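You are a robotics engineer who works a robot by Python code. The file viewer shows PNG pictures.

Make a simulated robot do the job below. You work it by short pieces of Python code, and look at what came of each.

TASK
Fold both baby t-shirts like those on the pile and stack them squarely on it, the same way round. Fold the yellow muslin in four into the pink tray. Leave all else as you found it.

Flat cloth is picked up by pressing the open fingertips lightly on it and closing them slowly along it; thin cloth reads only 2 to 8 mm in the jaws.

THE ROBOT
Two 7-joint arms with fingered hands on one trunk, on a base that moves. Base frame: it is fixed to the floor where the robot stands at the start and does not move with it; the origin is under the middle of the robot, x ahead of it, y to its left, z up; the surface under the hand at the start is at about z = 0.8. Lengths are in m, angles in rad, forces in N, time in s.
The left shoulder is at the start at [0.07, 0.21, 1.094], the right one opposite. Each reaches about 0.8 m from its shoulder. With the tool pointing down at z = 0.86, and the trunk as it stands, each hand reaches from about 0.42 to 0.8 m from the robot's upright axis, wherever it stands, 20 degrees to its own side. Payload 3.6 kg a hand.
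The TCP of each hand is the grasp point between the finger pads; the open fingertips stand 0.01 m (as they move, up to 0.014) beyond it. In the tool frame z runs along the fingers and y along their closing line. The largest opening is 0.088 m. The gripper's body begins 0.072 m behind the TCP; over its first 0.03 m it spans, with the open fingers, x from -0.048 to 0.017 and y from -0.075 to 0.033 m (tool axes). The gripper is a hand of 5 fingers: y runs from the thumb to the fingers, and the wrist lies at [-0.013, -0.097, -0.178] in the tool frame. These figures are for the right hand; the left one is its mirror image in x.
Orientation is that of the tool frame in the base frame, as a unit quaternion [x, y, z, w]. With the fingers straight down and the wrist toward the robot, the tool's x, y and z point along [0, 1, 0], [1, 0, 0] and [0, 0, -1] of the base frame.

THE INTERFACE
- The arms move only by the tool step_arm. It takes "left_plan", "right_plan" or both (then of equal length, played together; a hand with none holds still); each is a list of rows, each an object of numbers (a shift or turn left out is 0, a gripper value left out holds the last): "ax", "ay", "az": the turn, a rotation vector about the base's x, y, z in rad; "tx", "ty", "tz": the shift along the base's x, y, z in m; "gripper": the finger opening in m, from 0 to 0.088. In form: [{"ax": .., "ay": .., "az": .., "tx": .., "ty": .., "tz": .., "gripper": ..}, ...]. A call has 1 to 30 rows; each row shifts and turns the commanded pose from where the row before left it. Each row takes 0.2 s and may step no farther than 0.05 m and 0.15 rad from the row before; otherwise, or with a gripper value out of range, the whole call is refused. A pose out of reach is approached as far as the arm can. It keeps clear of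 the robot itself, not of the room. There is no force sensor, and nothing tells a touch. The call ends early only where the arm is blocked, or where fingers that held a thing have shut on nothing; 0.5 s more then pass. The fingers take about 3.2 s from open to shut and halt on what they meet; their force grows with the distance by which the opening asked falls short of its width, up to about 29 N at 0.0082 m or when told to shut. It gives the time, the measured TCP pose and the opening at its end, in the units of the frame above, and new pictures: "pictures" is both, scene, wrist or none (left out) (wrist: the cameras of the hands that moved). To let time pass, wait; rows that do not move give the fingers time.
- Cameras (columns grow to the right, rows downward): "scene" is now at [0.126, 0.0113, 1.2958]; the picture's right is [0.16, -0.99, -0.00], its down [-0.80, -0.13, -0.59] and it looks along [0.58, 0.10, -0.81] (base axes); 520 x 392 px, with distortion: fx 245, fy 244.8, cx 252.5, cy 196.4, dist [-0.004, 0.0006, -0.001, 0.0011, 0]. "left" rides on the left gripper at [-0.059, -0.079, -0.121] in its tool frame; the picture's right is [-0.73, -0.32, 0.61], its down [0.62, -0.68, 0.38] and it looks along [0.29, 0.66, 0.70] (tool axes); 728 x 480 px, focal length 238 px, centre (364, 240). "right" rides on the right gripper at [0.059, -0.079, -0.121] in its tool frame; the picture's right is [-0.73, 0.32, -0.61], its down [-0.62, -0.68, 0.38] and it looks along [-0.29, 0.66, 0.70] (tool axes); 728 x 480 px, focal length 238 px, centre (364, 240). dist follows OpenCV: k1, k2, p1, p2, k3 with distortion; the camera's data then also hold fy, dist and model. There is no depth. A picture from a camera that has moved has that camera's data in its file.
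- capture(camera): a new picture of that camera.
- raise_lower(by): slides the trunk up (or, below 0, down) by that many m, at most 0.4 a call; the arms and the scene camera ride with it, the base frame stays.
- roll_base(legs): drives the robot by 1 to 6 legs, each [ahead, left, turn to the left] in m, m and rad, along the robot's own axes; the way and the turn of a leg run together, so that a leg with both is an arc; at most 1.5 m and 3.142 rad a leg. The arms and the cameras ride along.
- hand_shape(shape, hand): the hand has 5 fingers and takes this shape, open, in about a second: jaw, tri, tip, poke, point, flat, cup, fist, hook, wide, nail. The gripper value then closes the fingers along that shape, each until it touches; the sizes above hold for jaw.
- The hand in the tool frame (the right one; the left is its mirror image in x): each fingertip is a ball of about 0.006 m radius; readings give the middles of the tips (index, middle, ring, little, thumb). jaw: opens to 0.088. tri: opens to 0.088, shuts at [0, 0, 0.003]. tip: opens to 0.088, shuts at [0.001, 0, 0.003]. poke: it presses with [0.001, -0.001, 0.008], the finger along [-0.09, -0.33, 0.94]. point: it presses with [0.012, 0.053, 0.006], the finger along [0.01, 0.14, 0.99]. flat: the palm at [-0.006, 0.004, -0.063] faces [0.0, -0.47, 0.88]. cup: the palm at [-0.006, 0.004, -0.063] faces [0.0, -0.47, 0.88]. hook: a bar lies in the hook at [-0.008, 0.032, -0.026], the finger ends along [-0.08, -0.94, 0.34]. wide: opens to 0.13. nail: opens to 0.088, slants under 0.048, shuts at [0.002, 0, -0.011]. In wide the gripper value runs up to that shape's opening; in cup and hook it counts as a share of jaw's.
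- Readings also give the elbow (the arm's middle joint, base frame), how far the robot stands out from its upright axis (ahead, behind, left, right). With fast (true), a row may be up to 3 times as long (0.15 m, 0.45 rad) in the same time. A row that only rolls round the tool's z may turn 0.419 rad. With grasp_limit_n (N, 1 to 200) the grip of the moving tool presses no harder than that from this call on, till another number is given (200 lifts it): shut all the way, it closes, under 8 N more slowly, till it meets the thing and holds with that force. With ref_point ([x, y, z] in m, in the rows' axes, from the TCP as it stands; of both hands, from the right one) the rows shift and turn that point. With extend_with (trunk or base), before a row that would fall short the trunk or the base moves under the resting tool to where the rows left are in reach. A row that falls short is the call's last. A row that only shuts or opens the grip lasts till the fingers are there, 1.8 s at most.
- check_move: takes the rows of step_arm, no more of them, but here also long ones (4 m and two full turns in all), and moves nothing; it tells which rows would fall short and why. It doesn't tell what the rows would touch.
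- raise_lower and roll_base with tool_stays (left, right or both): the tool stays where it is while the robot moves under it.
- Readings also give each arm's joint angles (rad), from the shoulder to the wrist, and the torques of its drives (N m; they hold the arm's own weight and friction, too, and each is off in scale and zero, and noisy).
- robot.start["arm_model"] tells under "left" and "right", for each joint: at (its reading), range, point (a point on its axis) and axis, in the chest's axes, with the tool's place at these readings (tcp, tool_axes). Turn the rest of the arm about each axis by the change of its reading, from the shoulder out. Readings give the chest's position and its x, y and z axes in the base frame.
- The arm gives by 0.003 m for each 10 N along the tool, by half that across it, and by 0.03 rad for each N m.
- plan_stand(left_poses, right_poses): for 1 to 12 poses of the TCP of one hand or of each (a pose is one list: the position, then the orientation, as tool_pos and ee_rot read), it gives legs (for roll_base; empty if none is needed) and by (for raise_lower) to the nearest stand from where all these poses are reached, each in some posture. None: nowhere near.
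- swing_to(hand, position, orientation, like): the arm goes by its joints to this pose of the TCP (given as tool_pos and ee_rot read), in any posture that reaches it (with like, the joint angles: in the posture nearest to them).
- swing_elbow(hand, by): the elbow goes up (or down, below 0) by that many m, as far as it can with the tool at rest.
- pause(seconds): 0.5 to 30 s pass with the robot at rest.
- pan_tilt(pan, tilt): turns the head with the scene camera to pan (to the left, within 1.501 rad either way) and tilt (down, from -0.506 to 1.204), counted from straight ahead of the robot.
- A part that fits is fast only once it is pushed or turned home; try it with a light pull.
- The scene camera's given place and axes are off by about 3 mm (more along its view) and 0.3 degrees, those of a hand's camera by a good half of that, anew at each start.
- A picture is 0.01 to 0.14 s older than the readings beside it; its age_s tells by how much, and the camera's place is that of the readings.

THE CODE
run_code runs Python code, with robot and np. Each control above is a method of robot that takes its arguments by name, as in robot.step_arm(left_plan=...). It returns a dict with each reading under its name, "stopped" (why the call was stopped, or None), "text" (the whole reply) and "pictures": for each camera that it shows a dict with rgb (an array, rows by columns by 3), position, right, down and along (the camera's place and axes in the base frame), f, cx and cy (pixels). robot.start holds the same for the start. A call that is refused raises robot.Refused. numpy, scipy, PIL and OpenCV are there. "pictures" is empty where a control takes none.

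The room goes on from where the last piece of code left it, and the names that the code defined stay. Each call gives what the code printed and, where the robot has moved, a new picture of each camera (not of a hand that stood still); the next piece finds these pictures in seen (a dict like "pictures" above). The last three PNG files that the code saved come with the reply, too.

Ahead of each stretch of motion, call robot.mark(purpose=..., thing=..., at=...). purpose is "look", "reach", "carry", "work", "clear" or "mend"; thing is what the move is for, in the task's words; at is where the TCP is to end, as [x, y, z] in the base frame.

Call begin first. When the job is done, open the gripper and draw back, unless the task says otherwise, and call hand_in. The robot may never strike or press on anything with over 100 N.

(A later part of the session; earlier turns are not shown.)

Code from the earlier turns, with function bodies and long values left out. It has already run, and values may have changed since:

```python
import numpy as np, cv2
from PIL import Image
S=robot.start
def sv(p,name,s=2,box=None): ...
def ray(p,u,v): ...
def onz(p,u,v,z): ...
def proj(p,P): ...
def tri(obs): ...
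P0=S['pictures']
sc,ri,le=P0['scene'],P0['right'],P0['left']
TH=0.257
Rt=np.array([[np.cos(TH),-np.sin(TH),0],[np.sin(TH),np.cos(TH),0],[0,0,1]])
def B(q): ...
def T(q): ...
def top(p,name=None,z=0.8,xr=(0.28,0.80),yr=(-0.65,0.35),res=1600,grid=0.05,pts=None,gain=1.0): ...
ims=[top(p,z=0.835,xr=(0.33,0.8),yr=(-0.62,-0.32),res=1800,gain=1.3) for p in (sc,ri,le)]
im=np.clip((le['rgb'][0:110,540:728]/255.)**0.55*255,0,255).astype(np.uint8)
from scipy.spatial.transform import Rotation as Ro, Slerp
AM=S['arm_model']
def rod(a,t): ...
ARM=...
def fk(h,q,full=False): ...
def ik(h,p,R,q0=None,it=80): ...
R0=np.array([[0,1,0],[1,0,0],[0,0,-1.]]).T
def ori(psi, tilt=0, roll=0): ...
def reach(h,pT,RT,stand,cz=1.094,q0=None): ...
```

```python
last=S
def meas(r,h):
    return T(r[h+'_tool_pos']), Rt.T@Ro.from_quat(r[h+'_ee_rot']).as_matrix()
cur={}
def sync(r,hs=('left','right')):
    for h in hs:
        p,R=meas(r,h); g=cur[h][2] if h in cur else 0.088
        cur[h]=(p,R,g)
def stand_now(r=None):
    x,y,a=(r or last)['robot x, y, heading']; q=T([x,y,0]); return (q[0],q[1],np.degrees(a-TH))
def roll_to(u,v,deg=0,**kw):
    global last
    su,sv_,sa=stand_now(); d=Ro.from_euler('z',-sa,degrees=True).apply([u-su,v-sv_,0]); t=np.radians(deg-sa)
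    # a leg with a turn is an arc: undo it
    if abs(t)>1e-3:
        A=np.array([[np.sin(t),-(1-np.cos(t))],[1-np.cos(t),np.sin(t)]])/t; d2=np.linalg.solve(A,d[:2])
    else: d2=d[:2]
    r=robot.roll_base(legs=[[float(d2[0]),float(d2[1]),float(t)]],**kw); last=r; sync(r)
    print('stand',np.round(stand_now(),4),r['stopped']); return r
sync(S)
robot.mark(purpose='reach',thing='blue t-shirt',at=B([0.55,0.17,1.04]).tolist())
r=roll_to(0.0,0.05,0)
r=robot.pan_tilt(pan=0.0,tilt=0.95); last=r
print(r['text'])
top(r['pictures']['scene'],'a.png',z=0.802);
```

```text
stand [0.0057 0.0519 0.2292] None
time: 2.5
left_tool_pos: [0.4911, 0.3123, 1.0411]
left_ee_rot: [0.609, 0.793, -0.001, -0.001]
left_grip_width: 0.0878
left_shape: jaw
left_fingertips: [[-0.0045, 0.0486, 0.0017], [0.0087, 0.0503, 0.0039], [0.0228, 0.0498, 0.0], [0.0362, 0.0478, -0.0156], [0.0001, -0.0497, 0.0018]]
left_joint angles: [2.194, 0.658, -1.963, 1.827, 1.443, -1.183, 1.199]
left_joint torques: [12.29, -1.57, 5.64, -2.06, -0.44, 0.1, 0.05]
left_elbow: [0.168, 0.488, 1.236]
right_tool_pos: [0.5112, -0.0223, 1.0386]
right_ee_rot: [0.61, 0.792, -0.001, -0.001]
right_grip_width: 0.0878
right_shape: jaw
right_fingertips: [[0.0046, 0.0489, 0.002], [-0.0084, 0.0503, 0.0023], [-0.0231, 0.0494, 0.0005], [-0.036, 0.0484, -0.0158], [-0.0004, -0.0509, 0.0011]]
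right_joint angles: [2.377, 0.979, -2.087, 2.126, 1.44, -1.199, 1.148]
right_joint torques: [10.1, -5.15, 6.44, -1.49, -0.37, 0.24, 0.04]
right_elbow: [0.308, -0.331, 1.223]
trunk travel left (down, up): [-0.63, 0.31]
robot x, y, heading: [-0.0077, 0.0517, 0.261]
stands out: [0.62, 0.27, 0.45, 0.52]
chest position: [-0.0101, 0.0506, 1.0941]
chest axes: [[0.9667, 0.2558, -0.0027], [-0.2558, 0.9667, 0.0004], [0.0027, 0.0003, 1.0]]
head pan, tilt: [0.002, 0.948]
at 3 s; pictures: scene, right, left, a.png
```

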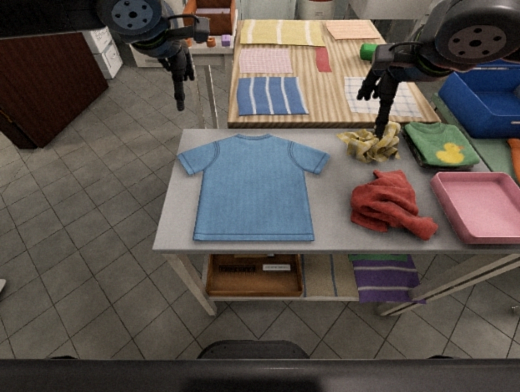

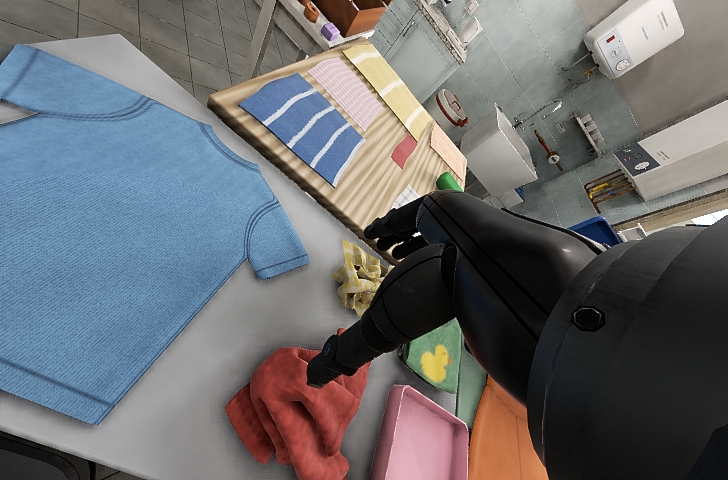

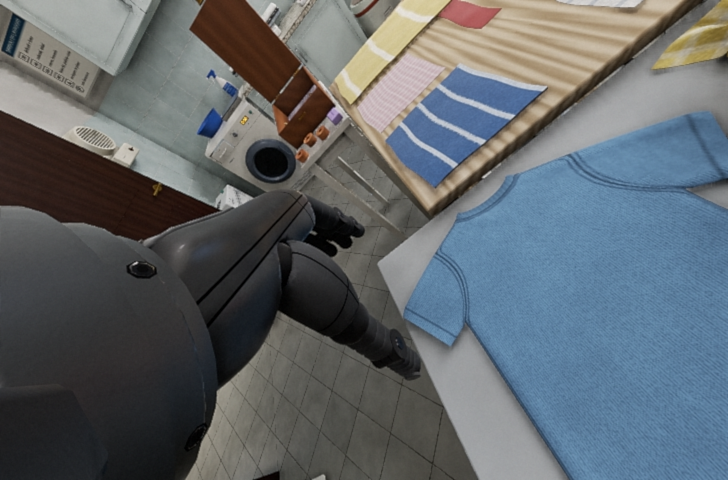

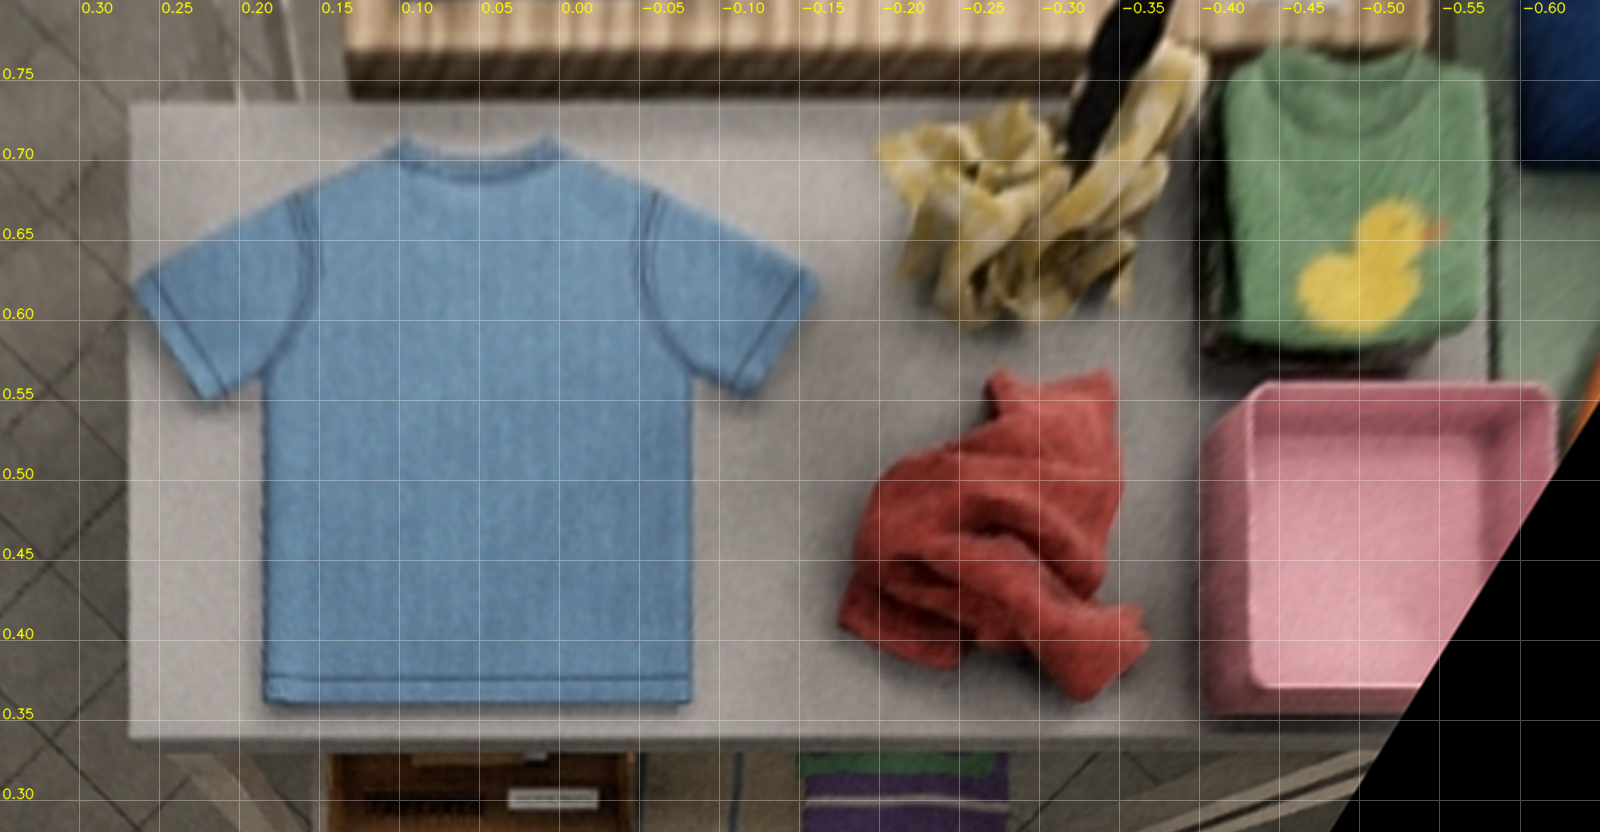

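```python
def ease(t): return t*t*(3-2*t)
def ang(Ra,Rb): return np.linalg.norm(Ro.from_matrix(Rb@Ra.T).as_rotvec())
def rint(Ra,Rb,t): return Ro.from_rotvec(Ro.from_matrix(Rb@Ra.T).as_rotvec()*t).as_matrix()@Ra
def seg(a,b,n,e=True,via=None):
    out=[]
    for i in range(1,n+1):
        t=i/n; s=0.5*t+0.5*ease(t) if e else t
        if via is None: p=a[0]+(np.array(b[0])-a[0])*s
        else: p=(1-s)**2*np.array(a[0])+2*s*(1-s)*np.array(via)+s*s*np.array(b[0])
        out.append((p,rint(a[1],b[1],s),b[2]))
    return out
def nrows(a,b,v=0.036,w=0.11,via=None):
    L=np.linalg.norm(np.array(b[0])-a[0]) if via is None else 2*max(np.linalg.norm(np.array(via)-a[0]),np.linalg.norm(np.array(via)-b[0]))*0.85
    return int(max(1,np.ceil(L/v),np.ceil(ang(a[1],b[1])/w)))
def rows(a,path):
    out=[]
    for b in path:
        d=B(np.array(b[0])-a[0]); w=B(Ro.from_matrix(b[1]@a[1].T).as_rotvec())
        out.append(dict(tx=float(d[0]),ty=float(d[1]),tz=float(d[2]),ax=float(w[0]),ay=float(w[1]),az=float(w[2]),gripper=float(b[2]))); a=b
    return out
def pad(paths):
    n=max(len(p) for p in paths.values())
    return {h:list(p)+[p[-1]]*(n-len(p)) for h,p in paths.items()},n
def chk(**paths):
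    paths,n=pad(paths); k=int(np.ceil(n/30)); 
    idx=list(range(n-1,-1,-k))[::-1]
    r=robot.check_move(**{h+'_plan':rows(cur[h],[p[i] for i in idx]) for h,p in paths.items()}); print(r['text']); return r
def stat(r,hs=('left','right')):
    for h in hs:
        p,R=meas(r,h); print(h,'p',p.round(4),'err mm',((p-cur[h][0])*1000).round(1),'ang %.3f'%ang(R,cur[h][1]),'w',r[h+'_grip_width'],'tq',r[h+'_joint torques'])
def go(pictures='none',quiet=False,kw={},**paths):
    global last
    paths,n=pad(paths)
    for h,p in paths.items():
        rr=rows(cur[h],p); m=max(np.linalg.norm([x['tx'],x['ty'],x['tz']]) for x in rr); a=max(np.linalg.norm([x['ax'],x['ay'],x['az']]) for x in rr)
        assert kw.get('fast') or (m<=0.05 and a<=0.15),(h,m,a)
    k=int(np.ceil(n/30)); sz=int(np.ceil(n/k))
    for i in range(0,n,sz):
        r=robot.step_arm(**{h+'_plan':rows(cur[h],p[i:i+sz]) for h,p in paths.items()},pictures=pictures if i+sz>=n else 'none',**kw); last=r
        for h,p in paths.items():
            b=p[i:i+sz][-1]; cur[h]=(np.array(b[0],float),b[1],b[2])
        if r['stopped']:
            print('STOPPED',r['stopped']); stat(r,paths.keys()); sync(r,paths.keys()); raise RuntimeError('stopped: '+r['text'][:600])
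    if not quiet: stat(r,paths.keys())
    return r
def P(u,v,z,R,g): return (np.array([u,v,z],float),R,g)
top(seen['left'],'a.png',z=0.802,xr=(0.33,0.76),yr=(-0.2,0.3),res=2000);top(seen['right'],'b.png',z=0.802,xr=(0.33,0.76),yr=(-0.2,0.3),res=2000)
W=0.028
Lg=P(0.598,0.232,0.835,ori(-68),W); Rg=P(0.377,0.163,0.835,ori(90),W)
Le=P(0.598,0.02,0.825,ori(-90,-15),W); Re=P(0.377,0.085,0.825,ori(90,25),W)
chk(left=seg(cur['left'],Lg,10)+seg(Lg,Le,5),right=seg(cur['right'],Rg,10)+seg(Rg,Re,5));
```

```text
every row is in reach
left fingertips at the last pose, as now bent (base frame): [[0.578, 0.126, 0.811], [0.592, 0.129, 0.81], [0.606, 0.132, 0.813], [0.619, 0.133, 0.829], [0.559, 0.22, 0.838]]
right fingertips at the last pose, as now bent (base frame): [[0.325, 0.222, 0.845], [0.338, 0.227, 0.845], [0.352, 0.229, 0.847], [0.366, 0.224, 0.861], [0.352, 0.136, 0.804]]
at 3 s; pictures: scene, a.png, b.png
```

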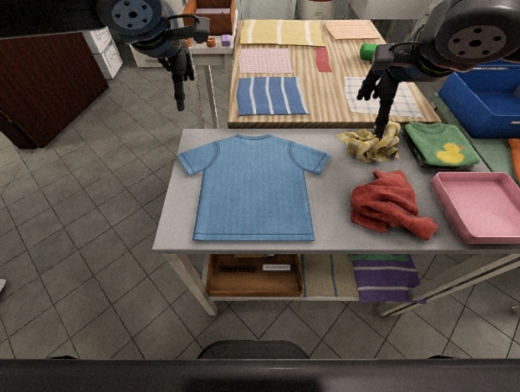

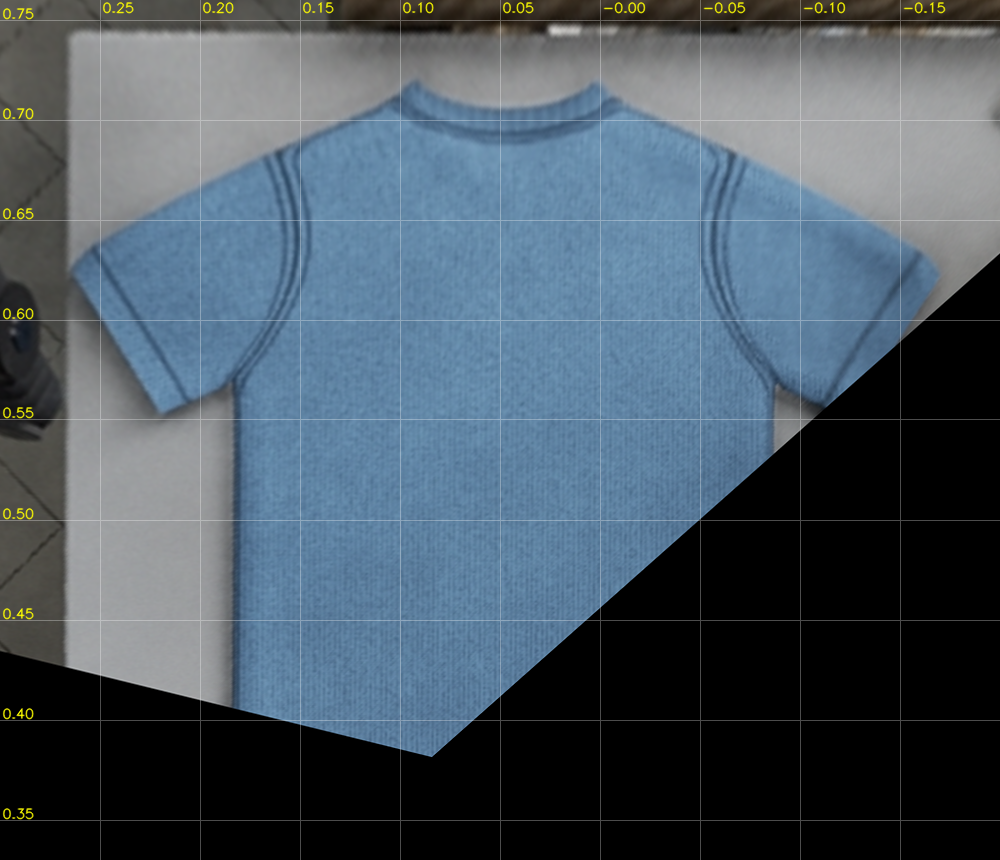

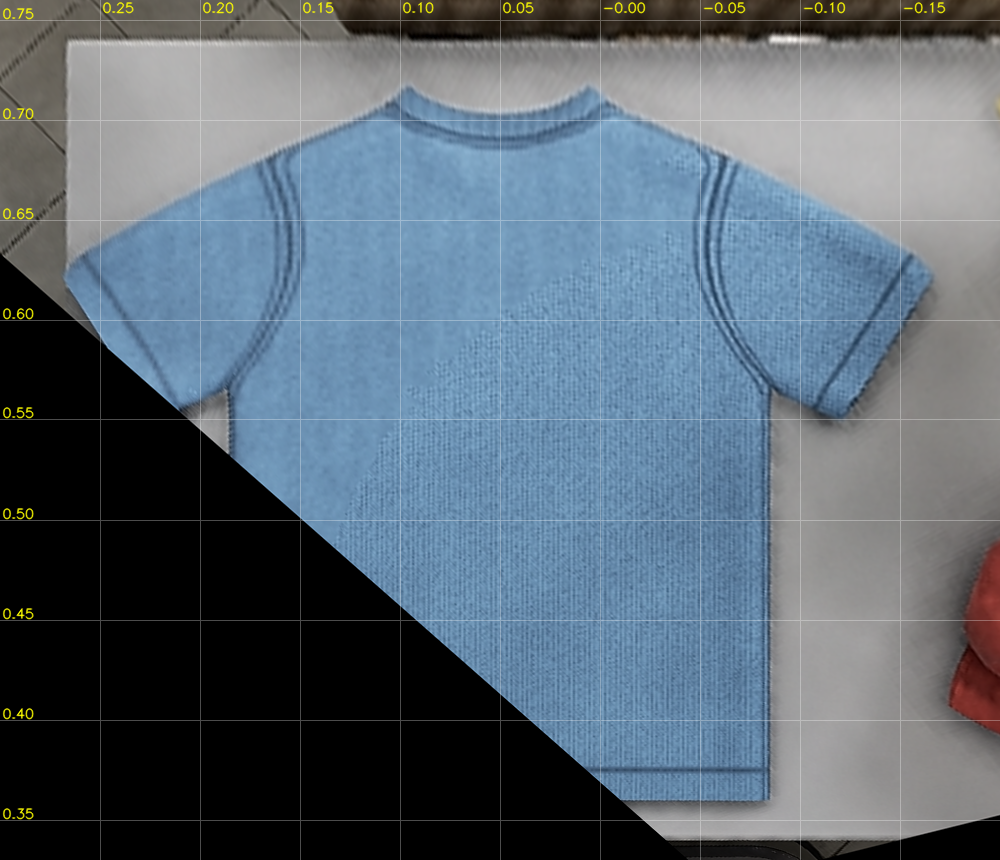

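```python
Lg=P(0.6045,0.2275,0.826,ori(-65),W); Rg=P(0.375,0.161,0.826,ori(90),W)
robot.mark(purpose='reach',thing='blue t-shirt, left cuff and hem corner',at=B(Lg[0]).tolist())
n=17
r=go(left=seg(cur['left'],Lg,n,via=[0.60,0.225,0.92]),right=seg(cur['right'],Rg,n,via=[0.39,0.14,0.94]))
print(r['text'])
```

```text
left p [0.6034 0.2296 0.8268] err mm [-1.1  2.1  0.8] ang 0.003 w 0.0286 tq [14.7, 0.79, 6.01, 0.07, 0.25, 0.21, 0.03]
right p [0.3736 0.1626 0.8272] err mm [-1.4  1.6  1.2] ang 0.006 w 0.0286 tq [12.97, 0.02, 6.52, 0.09, 0.09, 0.55, 0.02]
time: 7.3
left_tool_pos: [0.5252, 0.3754, 0.8268]
left_ee_rot: [0.941, 0.34, -0.001, 0.001]
left_grip_width: 0.0286
left_shape: jaw
left_fingertips: [[-0.0049, 0.0201, 0.0027], [0.0086, 0.0201, 0.0027], [0.0238, 0.0201, 0.0002], [0.0359, 0.0221, -0.0091], [-0.0006, -0.0213, 0.002]]
left_joint angles: [1.492, 0.738, -1.733, 1.293, 2.033, -0.836, -0.798]
left_joint torques: [14.7, 0.79, 6.01, 0.07, 0.25, 0.21, 0.03]
left_elbow: [0.19, 0.513, 1.071]
right_tool_pos: [0.32, 0.2522, 0.8272]
right_ee_rot: [-0.128, 0.992, 0.003, -0.001]
right_grip_width: 0.0286
right_shape: jaw
right_fingertips: [[0.0048, 0.0202, 0.0028], [-0.0086, 0.0203, 0.0025], [-0.0229, 0.021, -0.0001], [-0.0363, 0.0214, -0.01], [-0.0002, -0.0199, 0.0018]]
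right_joint angles: [1.744, 0.218, -2.04, 1.908, 1.491, -0.463, 0.152]
right_joint torques: [12.97, 0.02, 6.52, 0.09, 0.09, 0.55, 0.02]
right_elbow: [0.412, -0.097, 1.135]
left joints allow a turn about the tool's z of: [0.698, -0.349]
right joints allow a turn about the tool's z of: [0.0, 0.0]
trunk travel left (down, up): [-0.63, 0.31]
robot x, y, heading: [-0.0077, 0.0517, 0.261]
stands out: [0.66, 0.27, 0.46, 0.32]
chest position: [-0.0098, 0.0522, 1.0948]
chest axes: [[0.9667, 0.2558, -0.0033], [-0.2558, 0.9667, -0.001], [0.0029, 0.0018, 1.0]]
head pan, tilt: [0.002, 0.948]
at 7 s; pictures: scene, right, left
```

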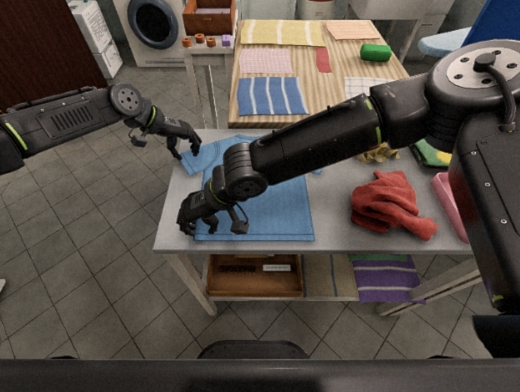

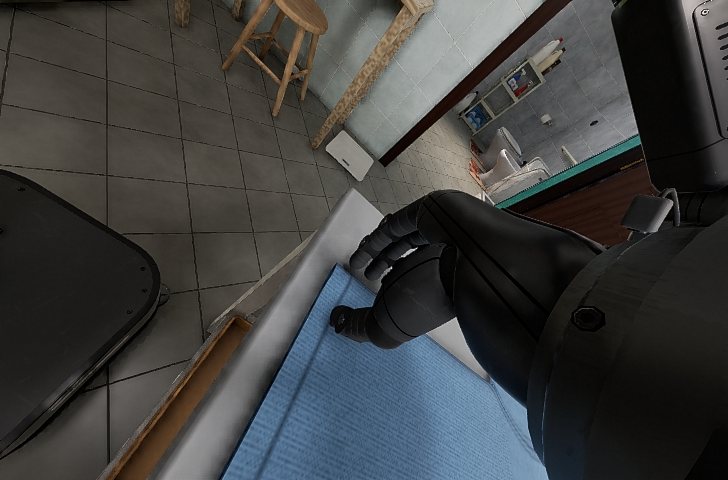

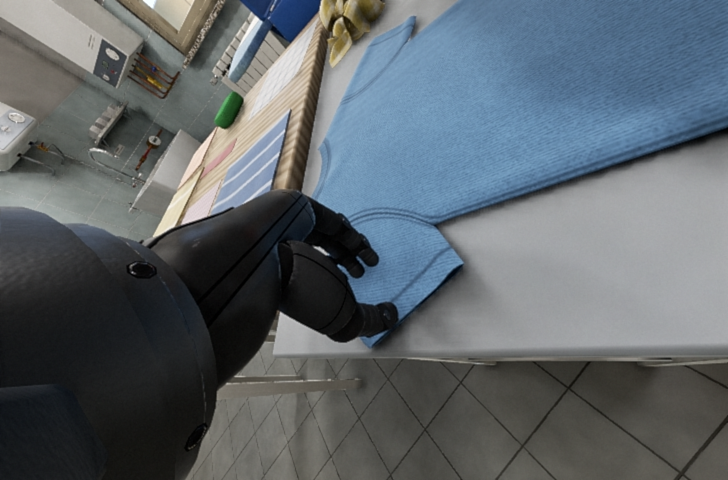

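```python
V1=dict(seen)
sv(seen['left'],'a.png',5,(260,170,500,380)); sv(seen['right'],'b.png',5,(260,170,520,380))
ims=[top(seen['left'],z=z,xr=(0.48,0.68),yr=(0.12,0.29),res=3500,grid=0.01) for z in (0.800,0.804)]
Image.fromarray(np.hstack(ims)).save('c.png')
```

```text
at 7 s; pictures: a.png, b.png, c.png
```

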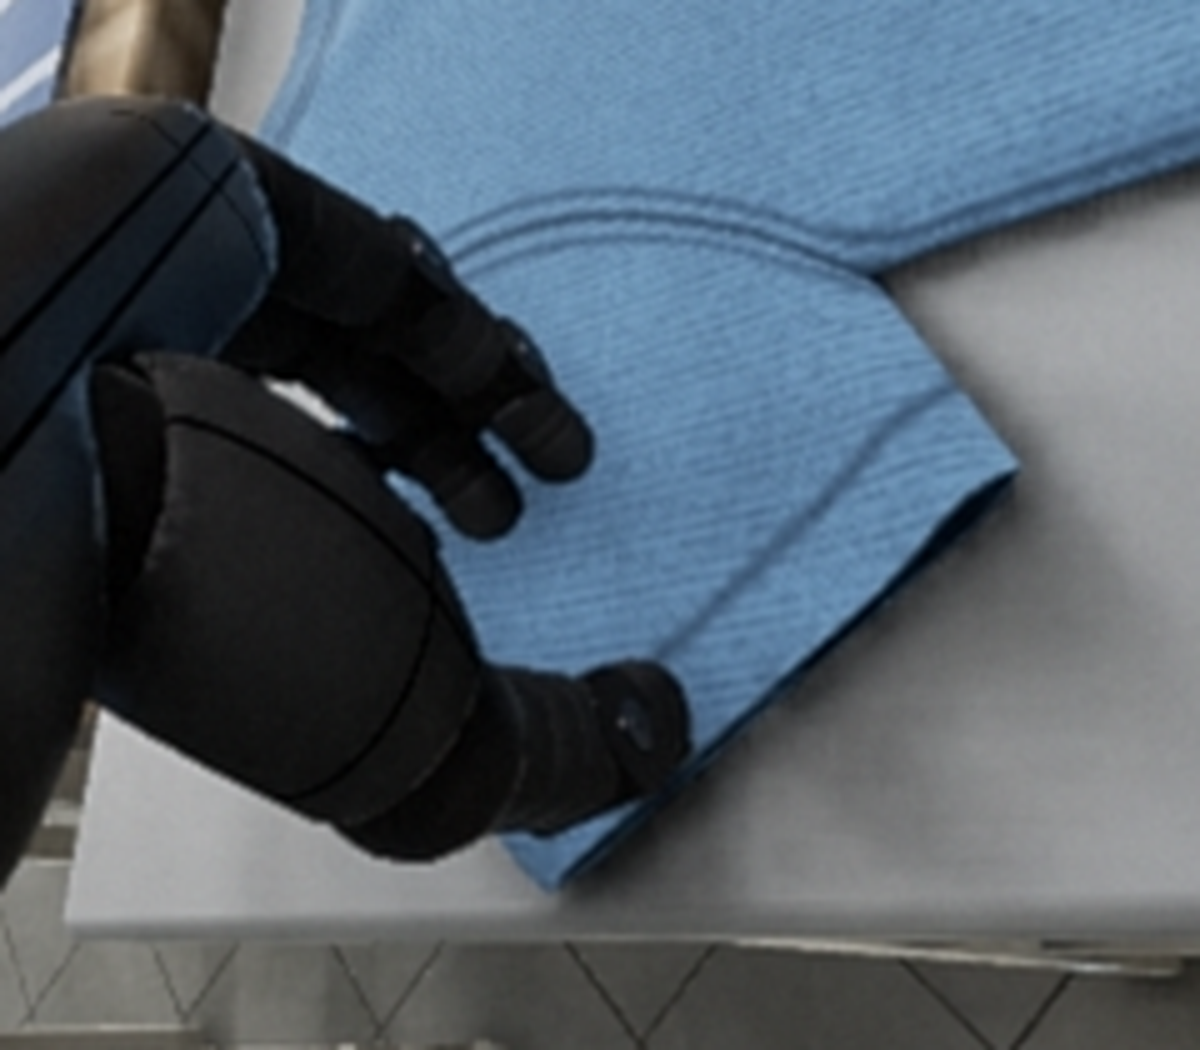

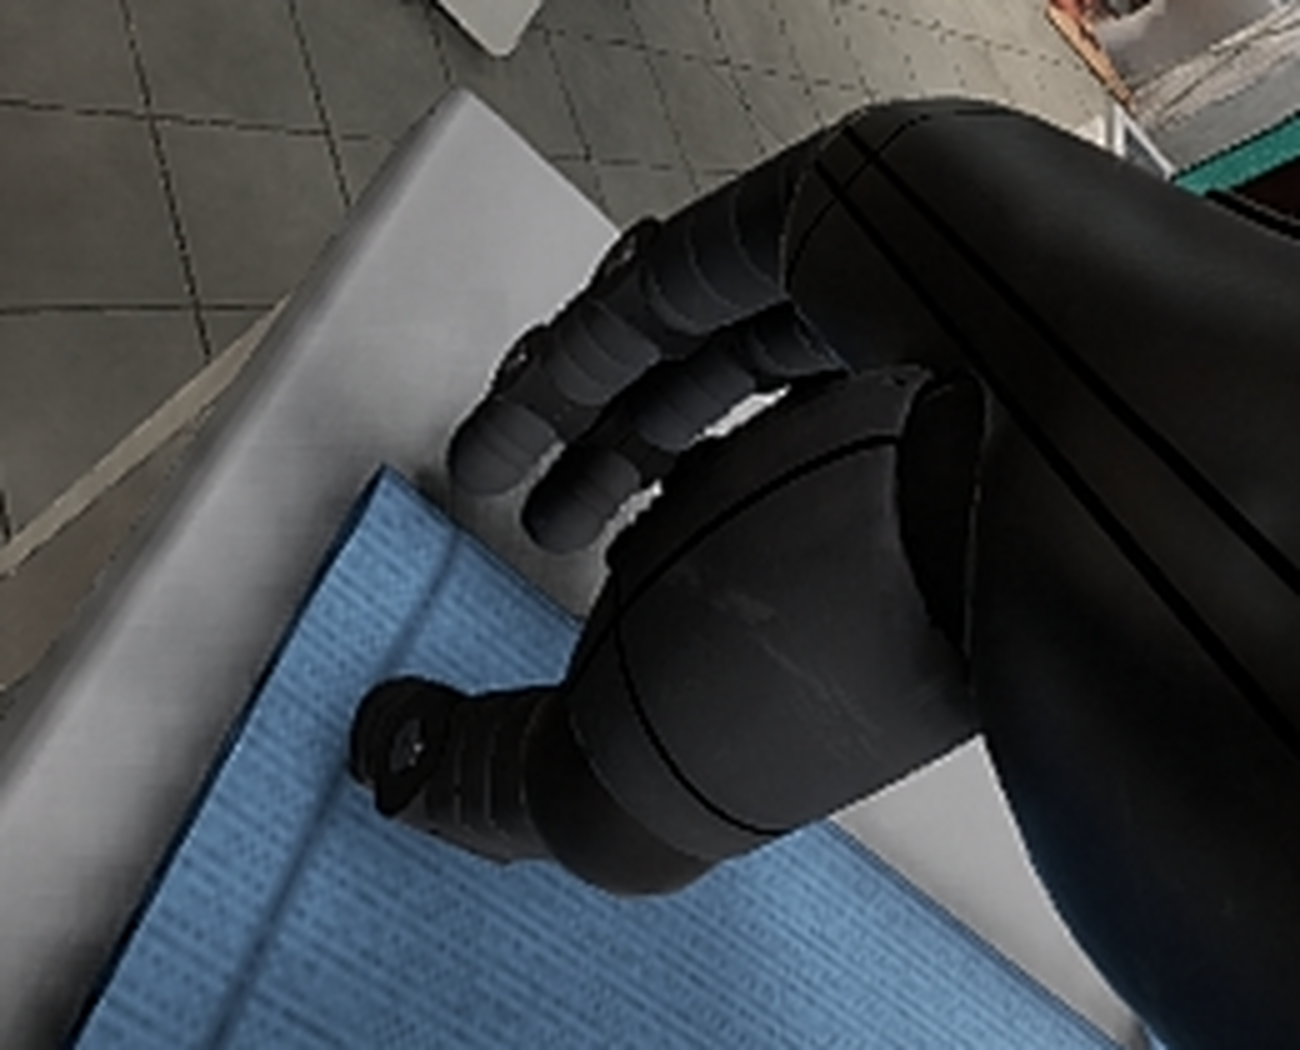

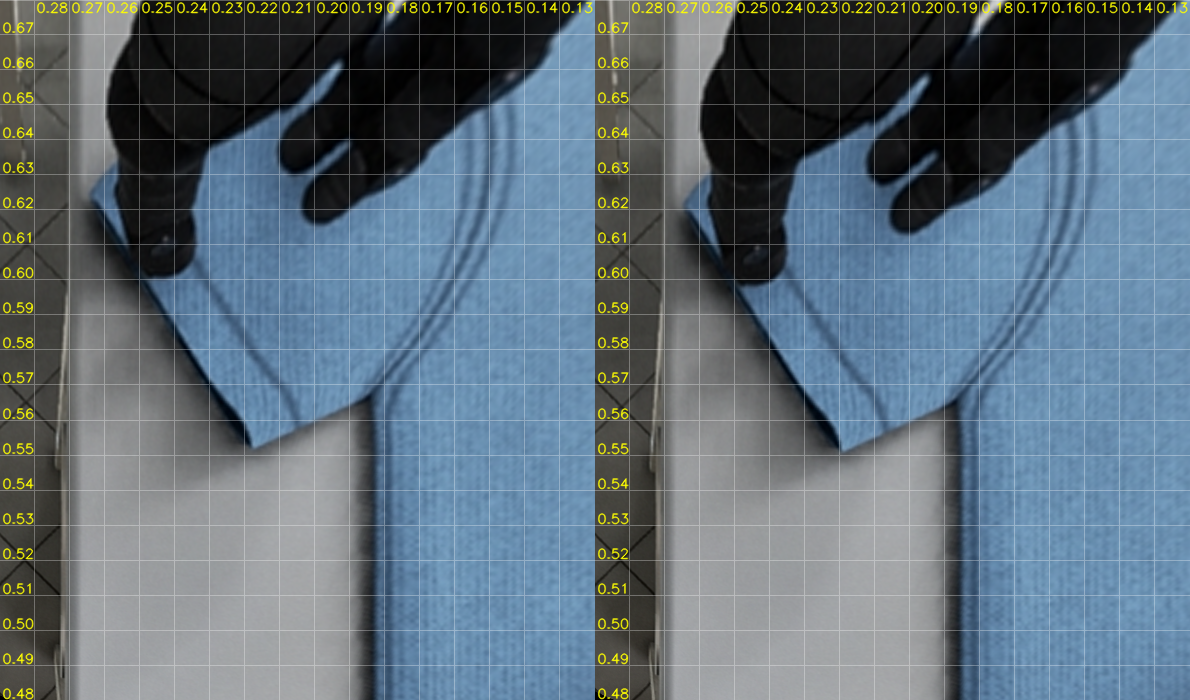

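```python
def mv(h,du=0,dv=0,dz=0,g=None,R=None,z=None):
    p=cur[h][0]+[du,dv,dz]
    if z is not None: p[2]=z
    return (p,cur[h][1] if R is None else R,cur[h][2] if g is None else g)
def tips(r,hs=('left','right')):
    for h in hs: print(' ',h,r[h+'_fingertips'])
r=go(left=seg(cur['left'],mv('left',0.001,-0.002,z=0.812),3),right=seg(cur['right'],mv('right',0.001,-0.002,z=0.812),3)); tips(r)
r=go(left=[mv('left',z=0.8095)],right=[mv('right',z=0.8095)]); tips(r)
```

```text
left p [0.6039 0.2276 0.8126] err mm [-1.6  2.1  0.6] ang 0.003 w 0.0286 tq [14.31, 1.25, 5.98, 0.5, 0.24, 0.25, 0.05]
right p [0.3748 0.1601 0.8131] err mm [-1.2  1.1  1.1] ang 0.006 w 0.0286 tq [13.05, -0.08, 6.51, 0.26, 0.03, 0.55, 0.01]
  left [[-0.0049, 0.0201, 0.0027], [0.0086, 0.0201, 0.0027], [0.0238, 0.0201, 0.0002], [0.0359, 0.0221, -0.0091], [-0.0006, -0.0213, 0.002]]
  right [[0.0048, 0.0202, 0.0028], [-0.0086, 0.0203, 0.0025], [-0.0229, 0.021, -0.0001], [-0.0363, 0.0214, -0.01], [-0.0002, -0.0199, 0.0018]]
left p [0.6042 0.2272 0.8114] err mm [-1.3  1.7  1.9] ang 0.003 w 0.0286 tq [13.79, 0.06, 5.42, 0.13, 0.22, 0.13, 0.03]
right p [0.3744 0.1606 0.8112] err mm [-1.6  1.6  1.7] ang 0.006 w 0.0288 tq [12.18, -0.26, 5.63, 0.45, 0.05, 0.34, 0.03]
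  left [[-0.0049, 0.0201, 0.0027], [0.0091, 0.0195, 0.0029], [0.0238, 0.0201, 0.0002], [0.0359, 0.0221, -0.0091], [-0.0006, -0.0213, 0.002]]
  right [[0.0048, 0.0202, 0.0028], [-0.0086, 0.0203, 0.0025], [-0.0229, 0.021, -0.0001], [-0.0363, 0.0214, -0.01], [0.0002, -0.0211, 0.0024]]
at 9 s; pictures: scene, right, left
```

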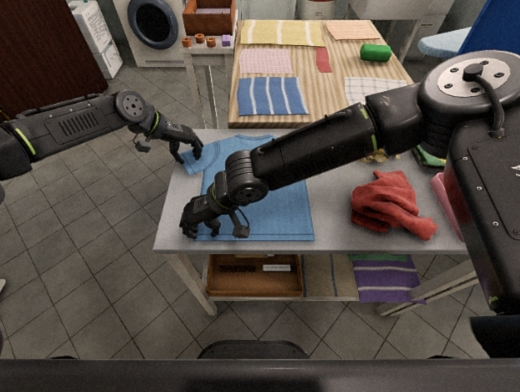

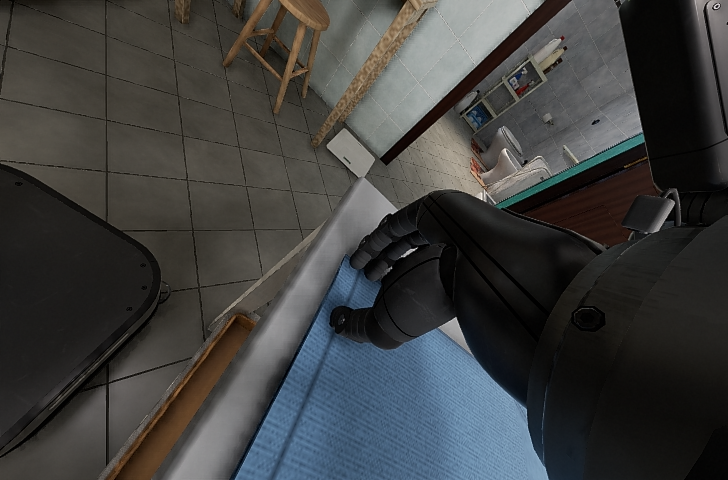

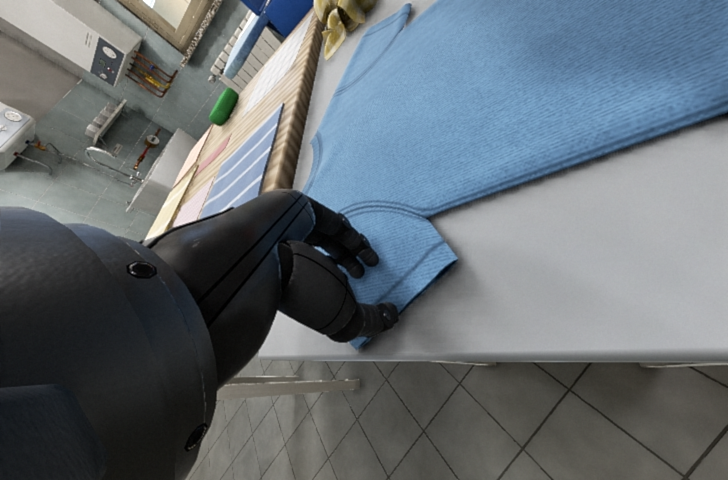

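```python
def pinch_path(h,shift,w0=None,z=None,hold=3):
    p0,R,g=cur[h]; w0=g if w0 is None else w0
    p0=p0.copy()
    if z is not None: p0[2]=z
    n=max(1,int(round((w0-0.004)/0.0052))); out=[]
    for i in range(1,n+1):
        w=w0-(w0-0.004)*i/n
        out.append((p0+np.array(shift)*i/n,R,w if w>0.012 else 0.0))
    return out+[out[-1]]*hold
robot.mark(purpose='reach',thing='blue t-shirt, pinch left cuff and hem corner',at=B(cur['left'][0]).tolist())
dl=cur['left'][1][:,1]*0.010; dr=-cur['right'][1][:,1]*0.010
r=go(left=pinch_path('left',dl,z=0.8087),right=pinch_path('right',dr,z=0.8087),pictures='wrist'); tips(r)
A=r['pictures']
robot.mark(purpose='work',thing='blue t-shirt, fold left side in',at=B([0.6,0.03,0.825]).tolist())
r=go(left=seg(cur['left'],mv('left',-0.001,-0.008,0.03),4),right=seg(cur['right'],mv('right',0,-0.004,0.012),4),pictures='wrist'); tips(r)
def crop2(Ps,name,s=3):
    ims=[]
    for p,h in Ps:
        box=(240,150,520,400) if h=='left' else (208,150,488,400)
        im=Image.fromarray(p[h]['rgb']).crop(box); ims.append(np.array(im.resize((int(im.width*s),int(im.height*s)),Image.LANCZOS)))
    Image.fromarray(np.hstack(ims)).save(name)
crop2([(A,'left'),(A,'right')],'a.png'); crop2([(r['pictures'],'left'),(r['pictures'],'right')],'b.png')
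```

```text
left p [0.6082 0.2185 0.8111] err mm [-1.5  2.   2.4] ang 0.005 w 0.0055 tq [13.23, 0.78, 4.48, 0.63, 0.03, 0.06, 0.03]
right p [0.3751 0.1502 0.8111] err mm [-0.9  1.2  2.4] ang 0.006 w 0.004 tq [12.25, -0.53, 4.97, 1.23, 0.14, 0.05, 0.01]
  left [[-0.0046, 0.0111, 0.0042], [0.0083, 0.0058, 0.002], [0.0229, 0.003, -0.0001], [0.0361, 0.0045, -0.0094], [-0.0026, 0.0017, -0.0025]]
  right [[0.0038, 0.0111, 0.0045], [-0.0102, 0.0069, 0.0023], [-0.0233, 0.0032, 0.0012], [-0.035, 0.005, -0.0098], [0.0011, 0.001, -0.001]]
left p [0.6077 0.2106 0.8391] err mm [-1.   2.1  0.4] ang 0.003 w 0.0033 tq [15.5, 0.09, 6.2, -0.14, 0.27, 0.21, 0.02]
right p [0.3749 0.147  0.8216] err mm [-1.1  2.   0.9] ang 0.004 w 0.0 tq [13.95, -0.03, 6.97, 0.52, 0.08, 0.44, 0.04]
  left [[-0.0055, 0.011, 0.0039], [0.0095, 0.004, 0.0015], [0.0236, 0.0021, 0.0005], [0.0362, 0.0039, -0.0097], [-0.0036, 0.0017, -0.0011]]
  right [[0.0055, 0.0076, 0.0034], [-0.0101, 0.0065, 0.0028], [-0.0232, 0.0002, -0.0006], [-0.0367, 0.0033, -0.0099], [0.0008, 0.0024, -0.0002]]
at 13 s; pictures: scene, right, left, a.png, b.png
```

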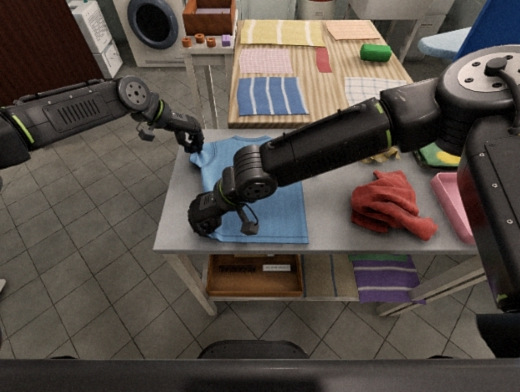

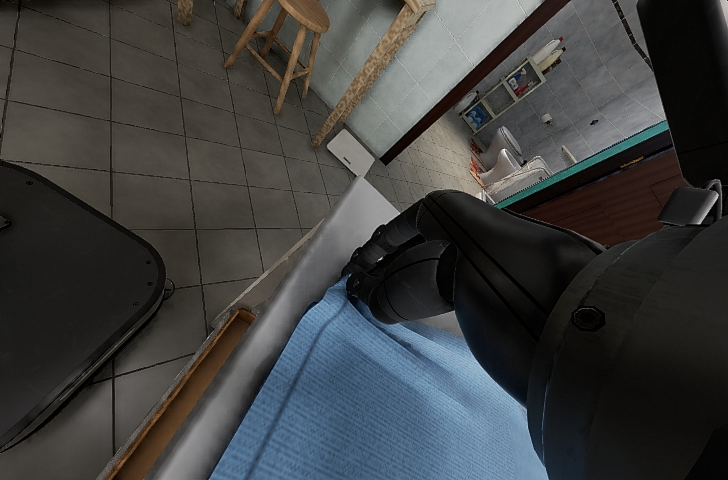

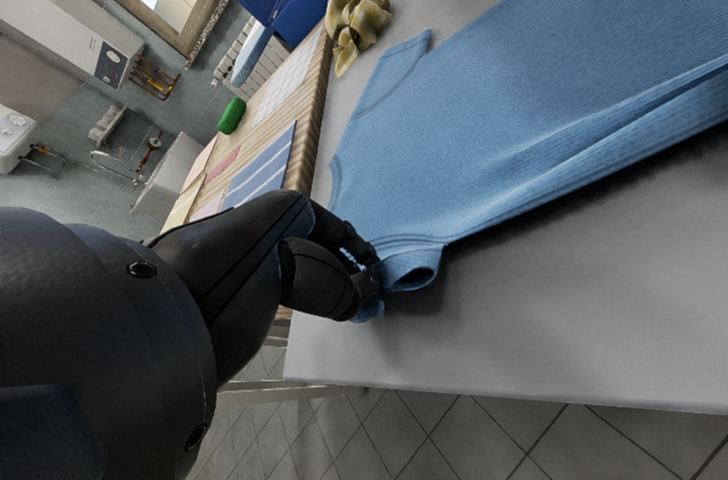

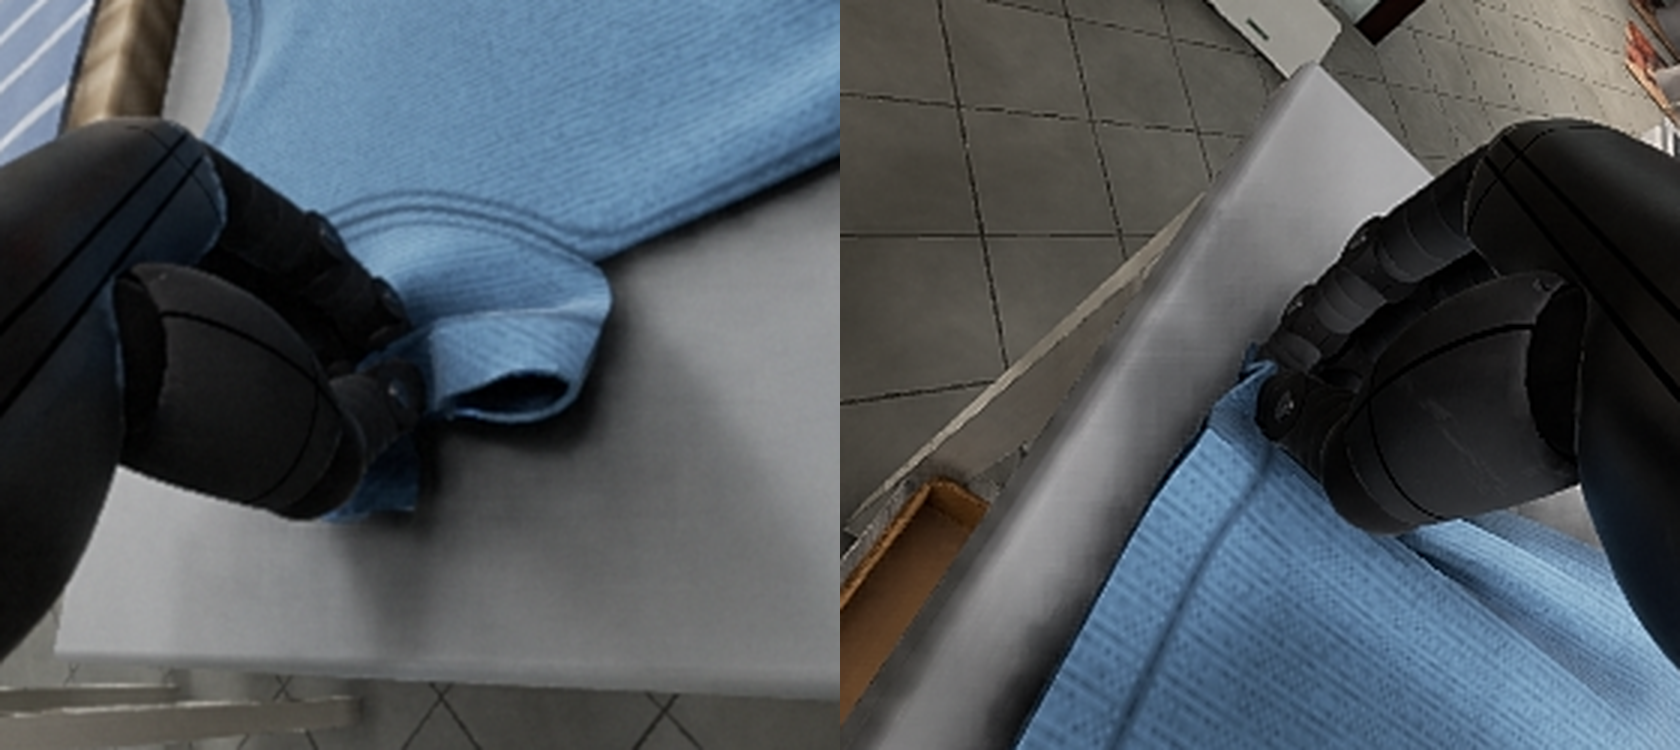

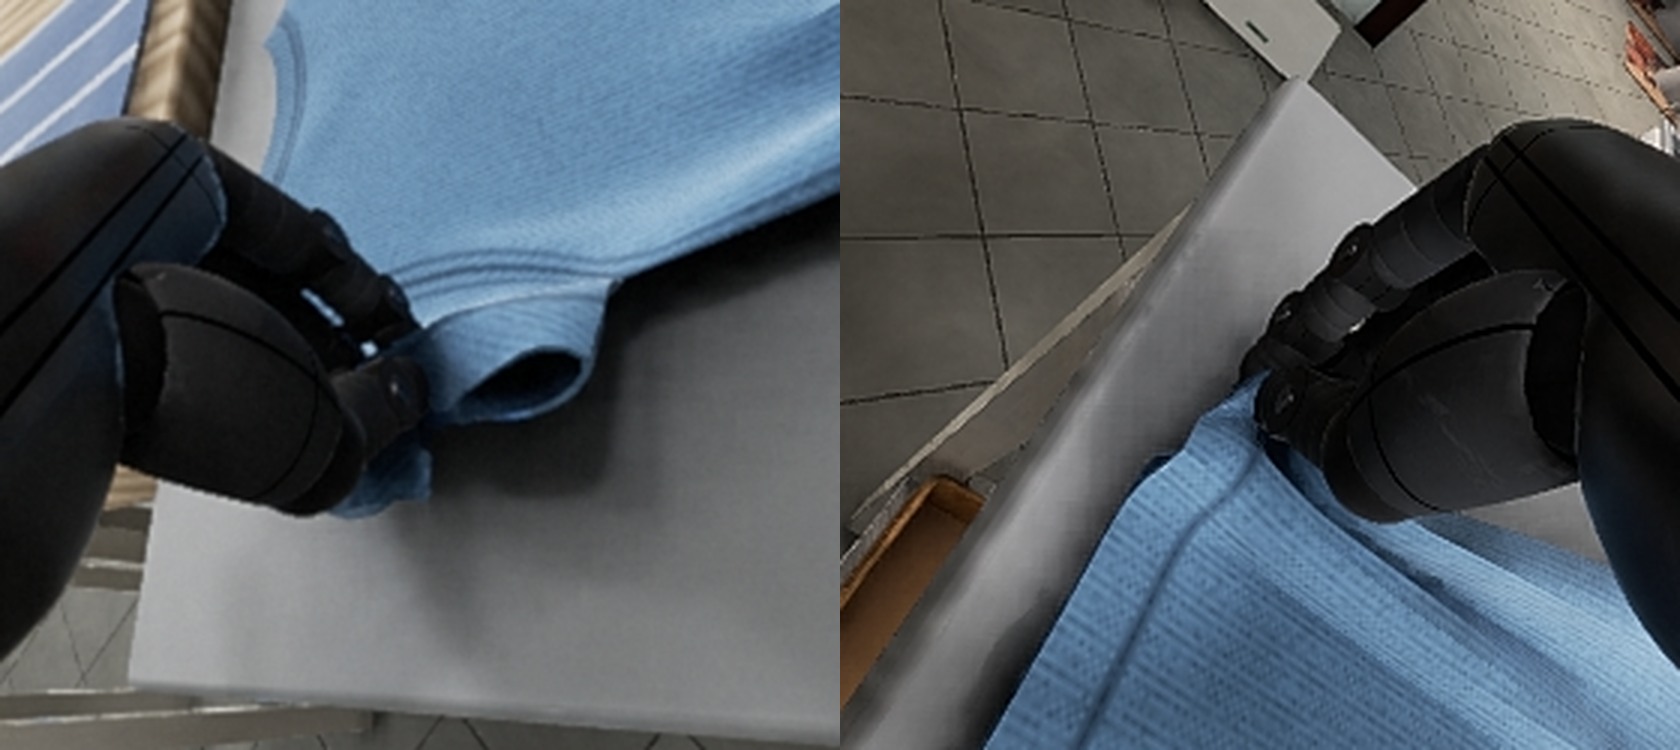

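```python
top(seen['scene'],'a.png',z=0.803,xr=(0.3,0.76),yr=(-0.2,0.3),res=2000);top(seen['left'],'b.png',z=0.803,xr=(0.3,0.76),yr=(-0.2,0.3),res=2000);top(seen['right'],'c.png',z=0.803,xr=(0.3,0.5),yr=(0.0,0.25),res=4000,grid=0.01);
```

```text
at 13 s; pictures: a.png, b.png, c.png
```

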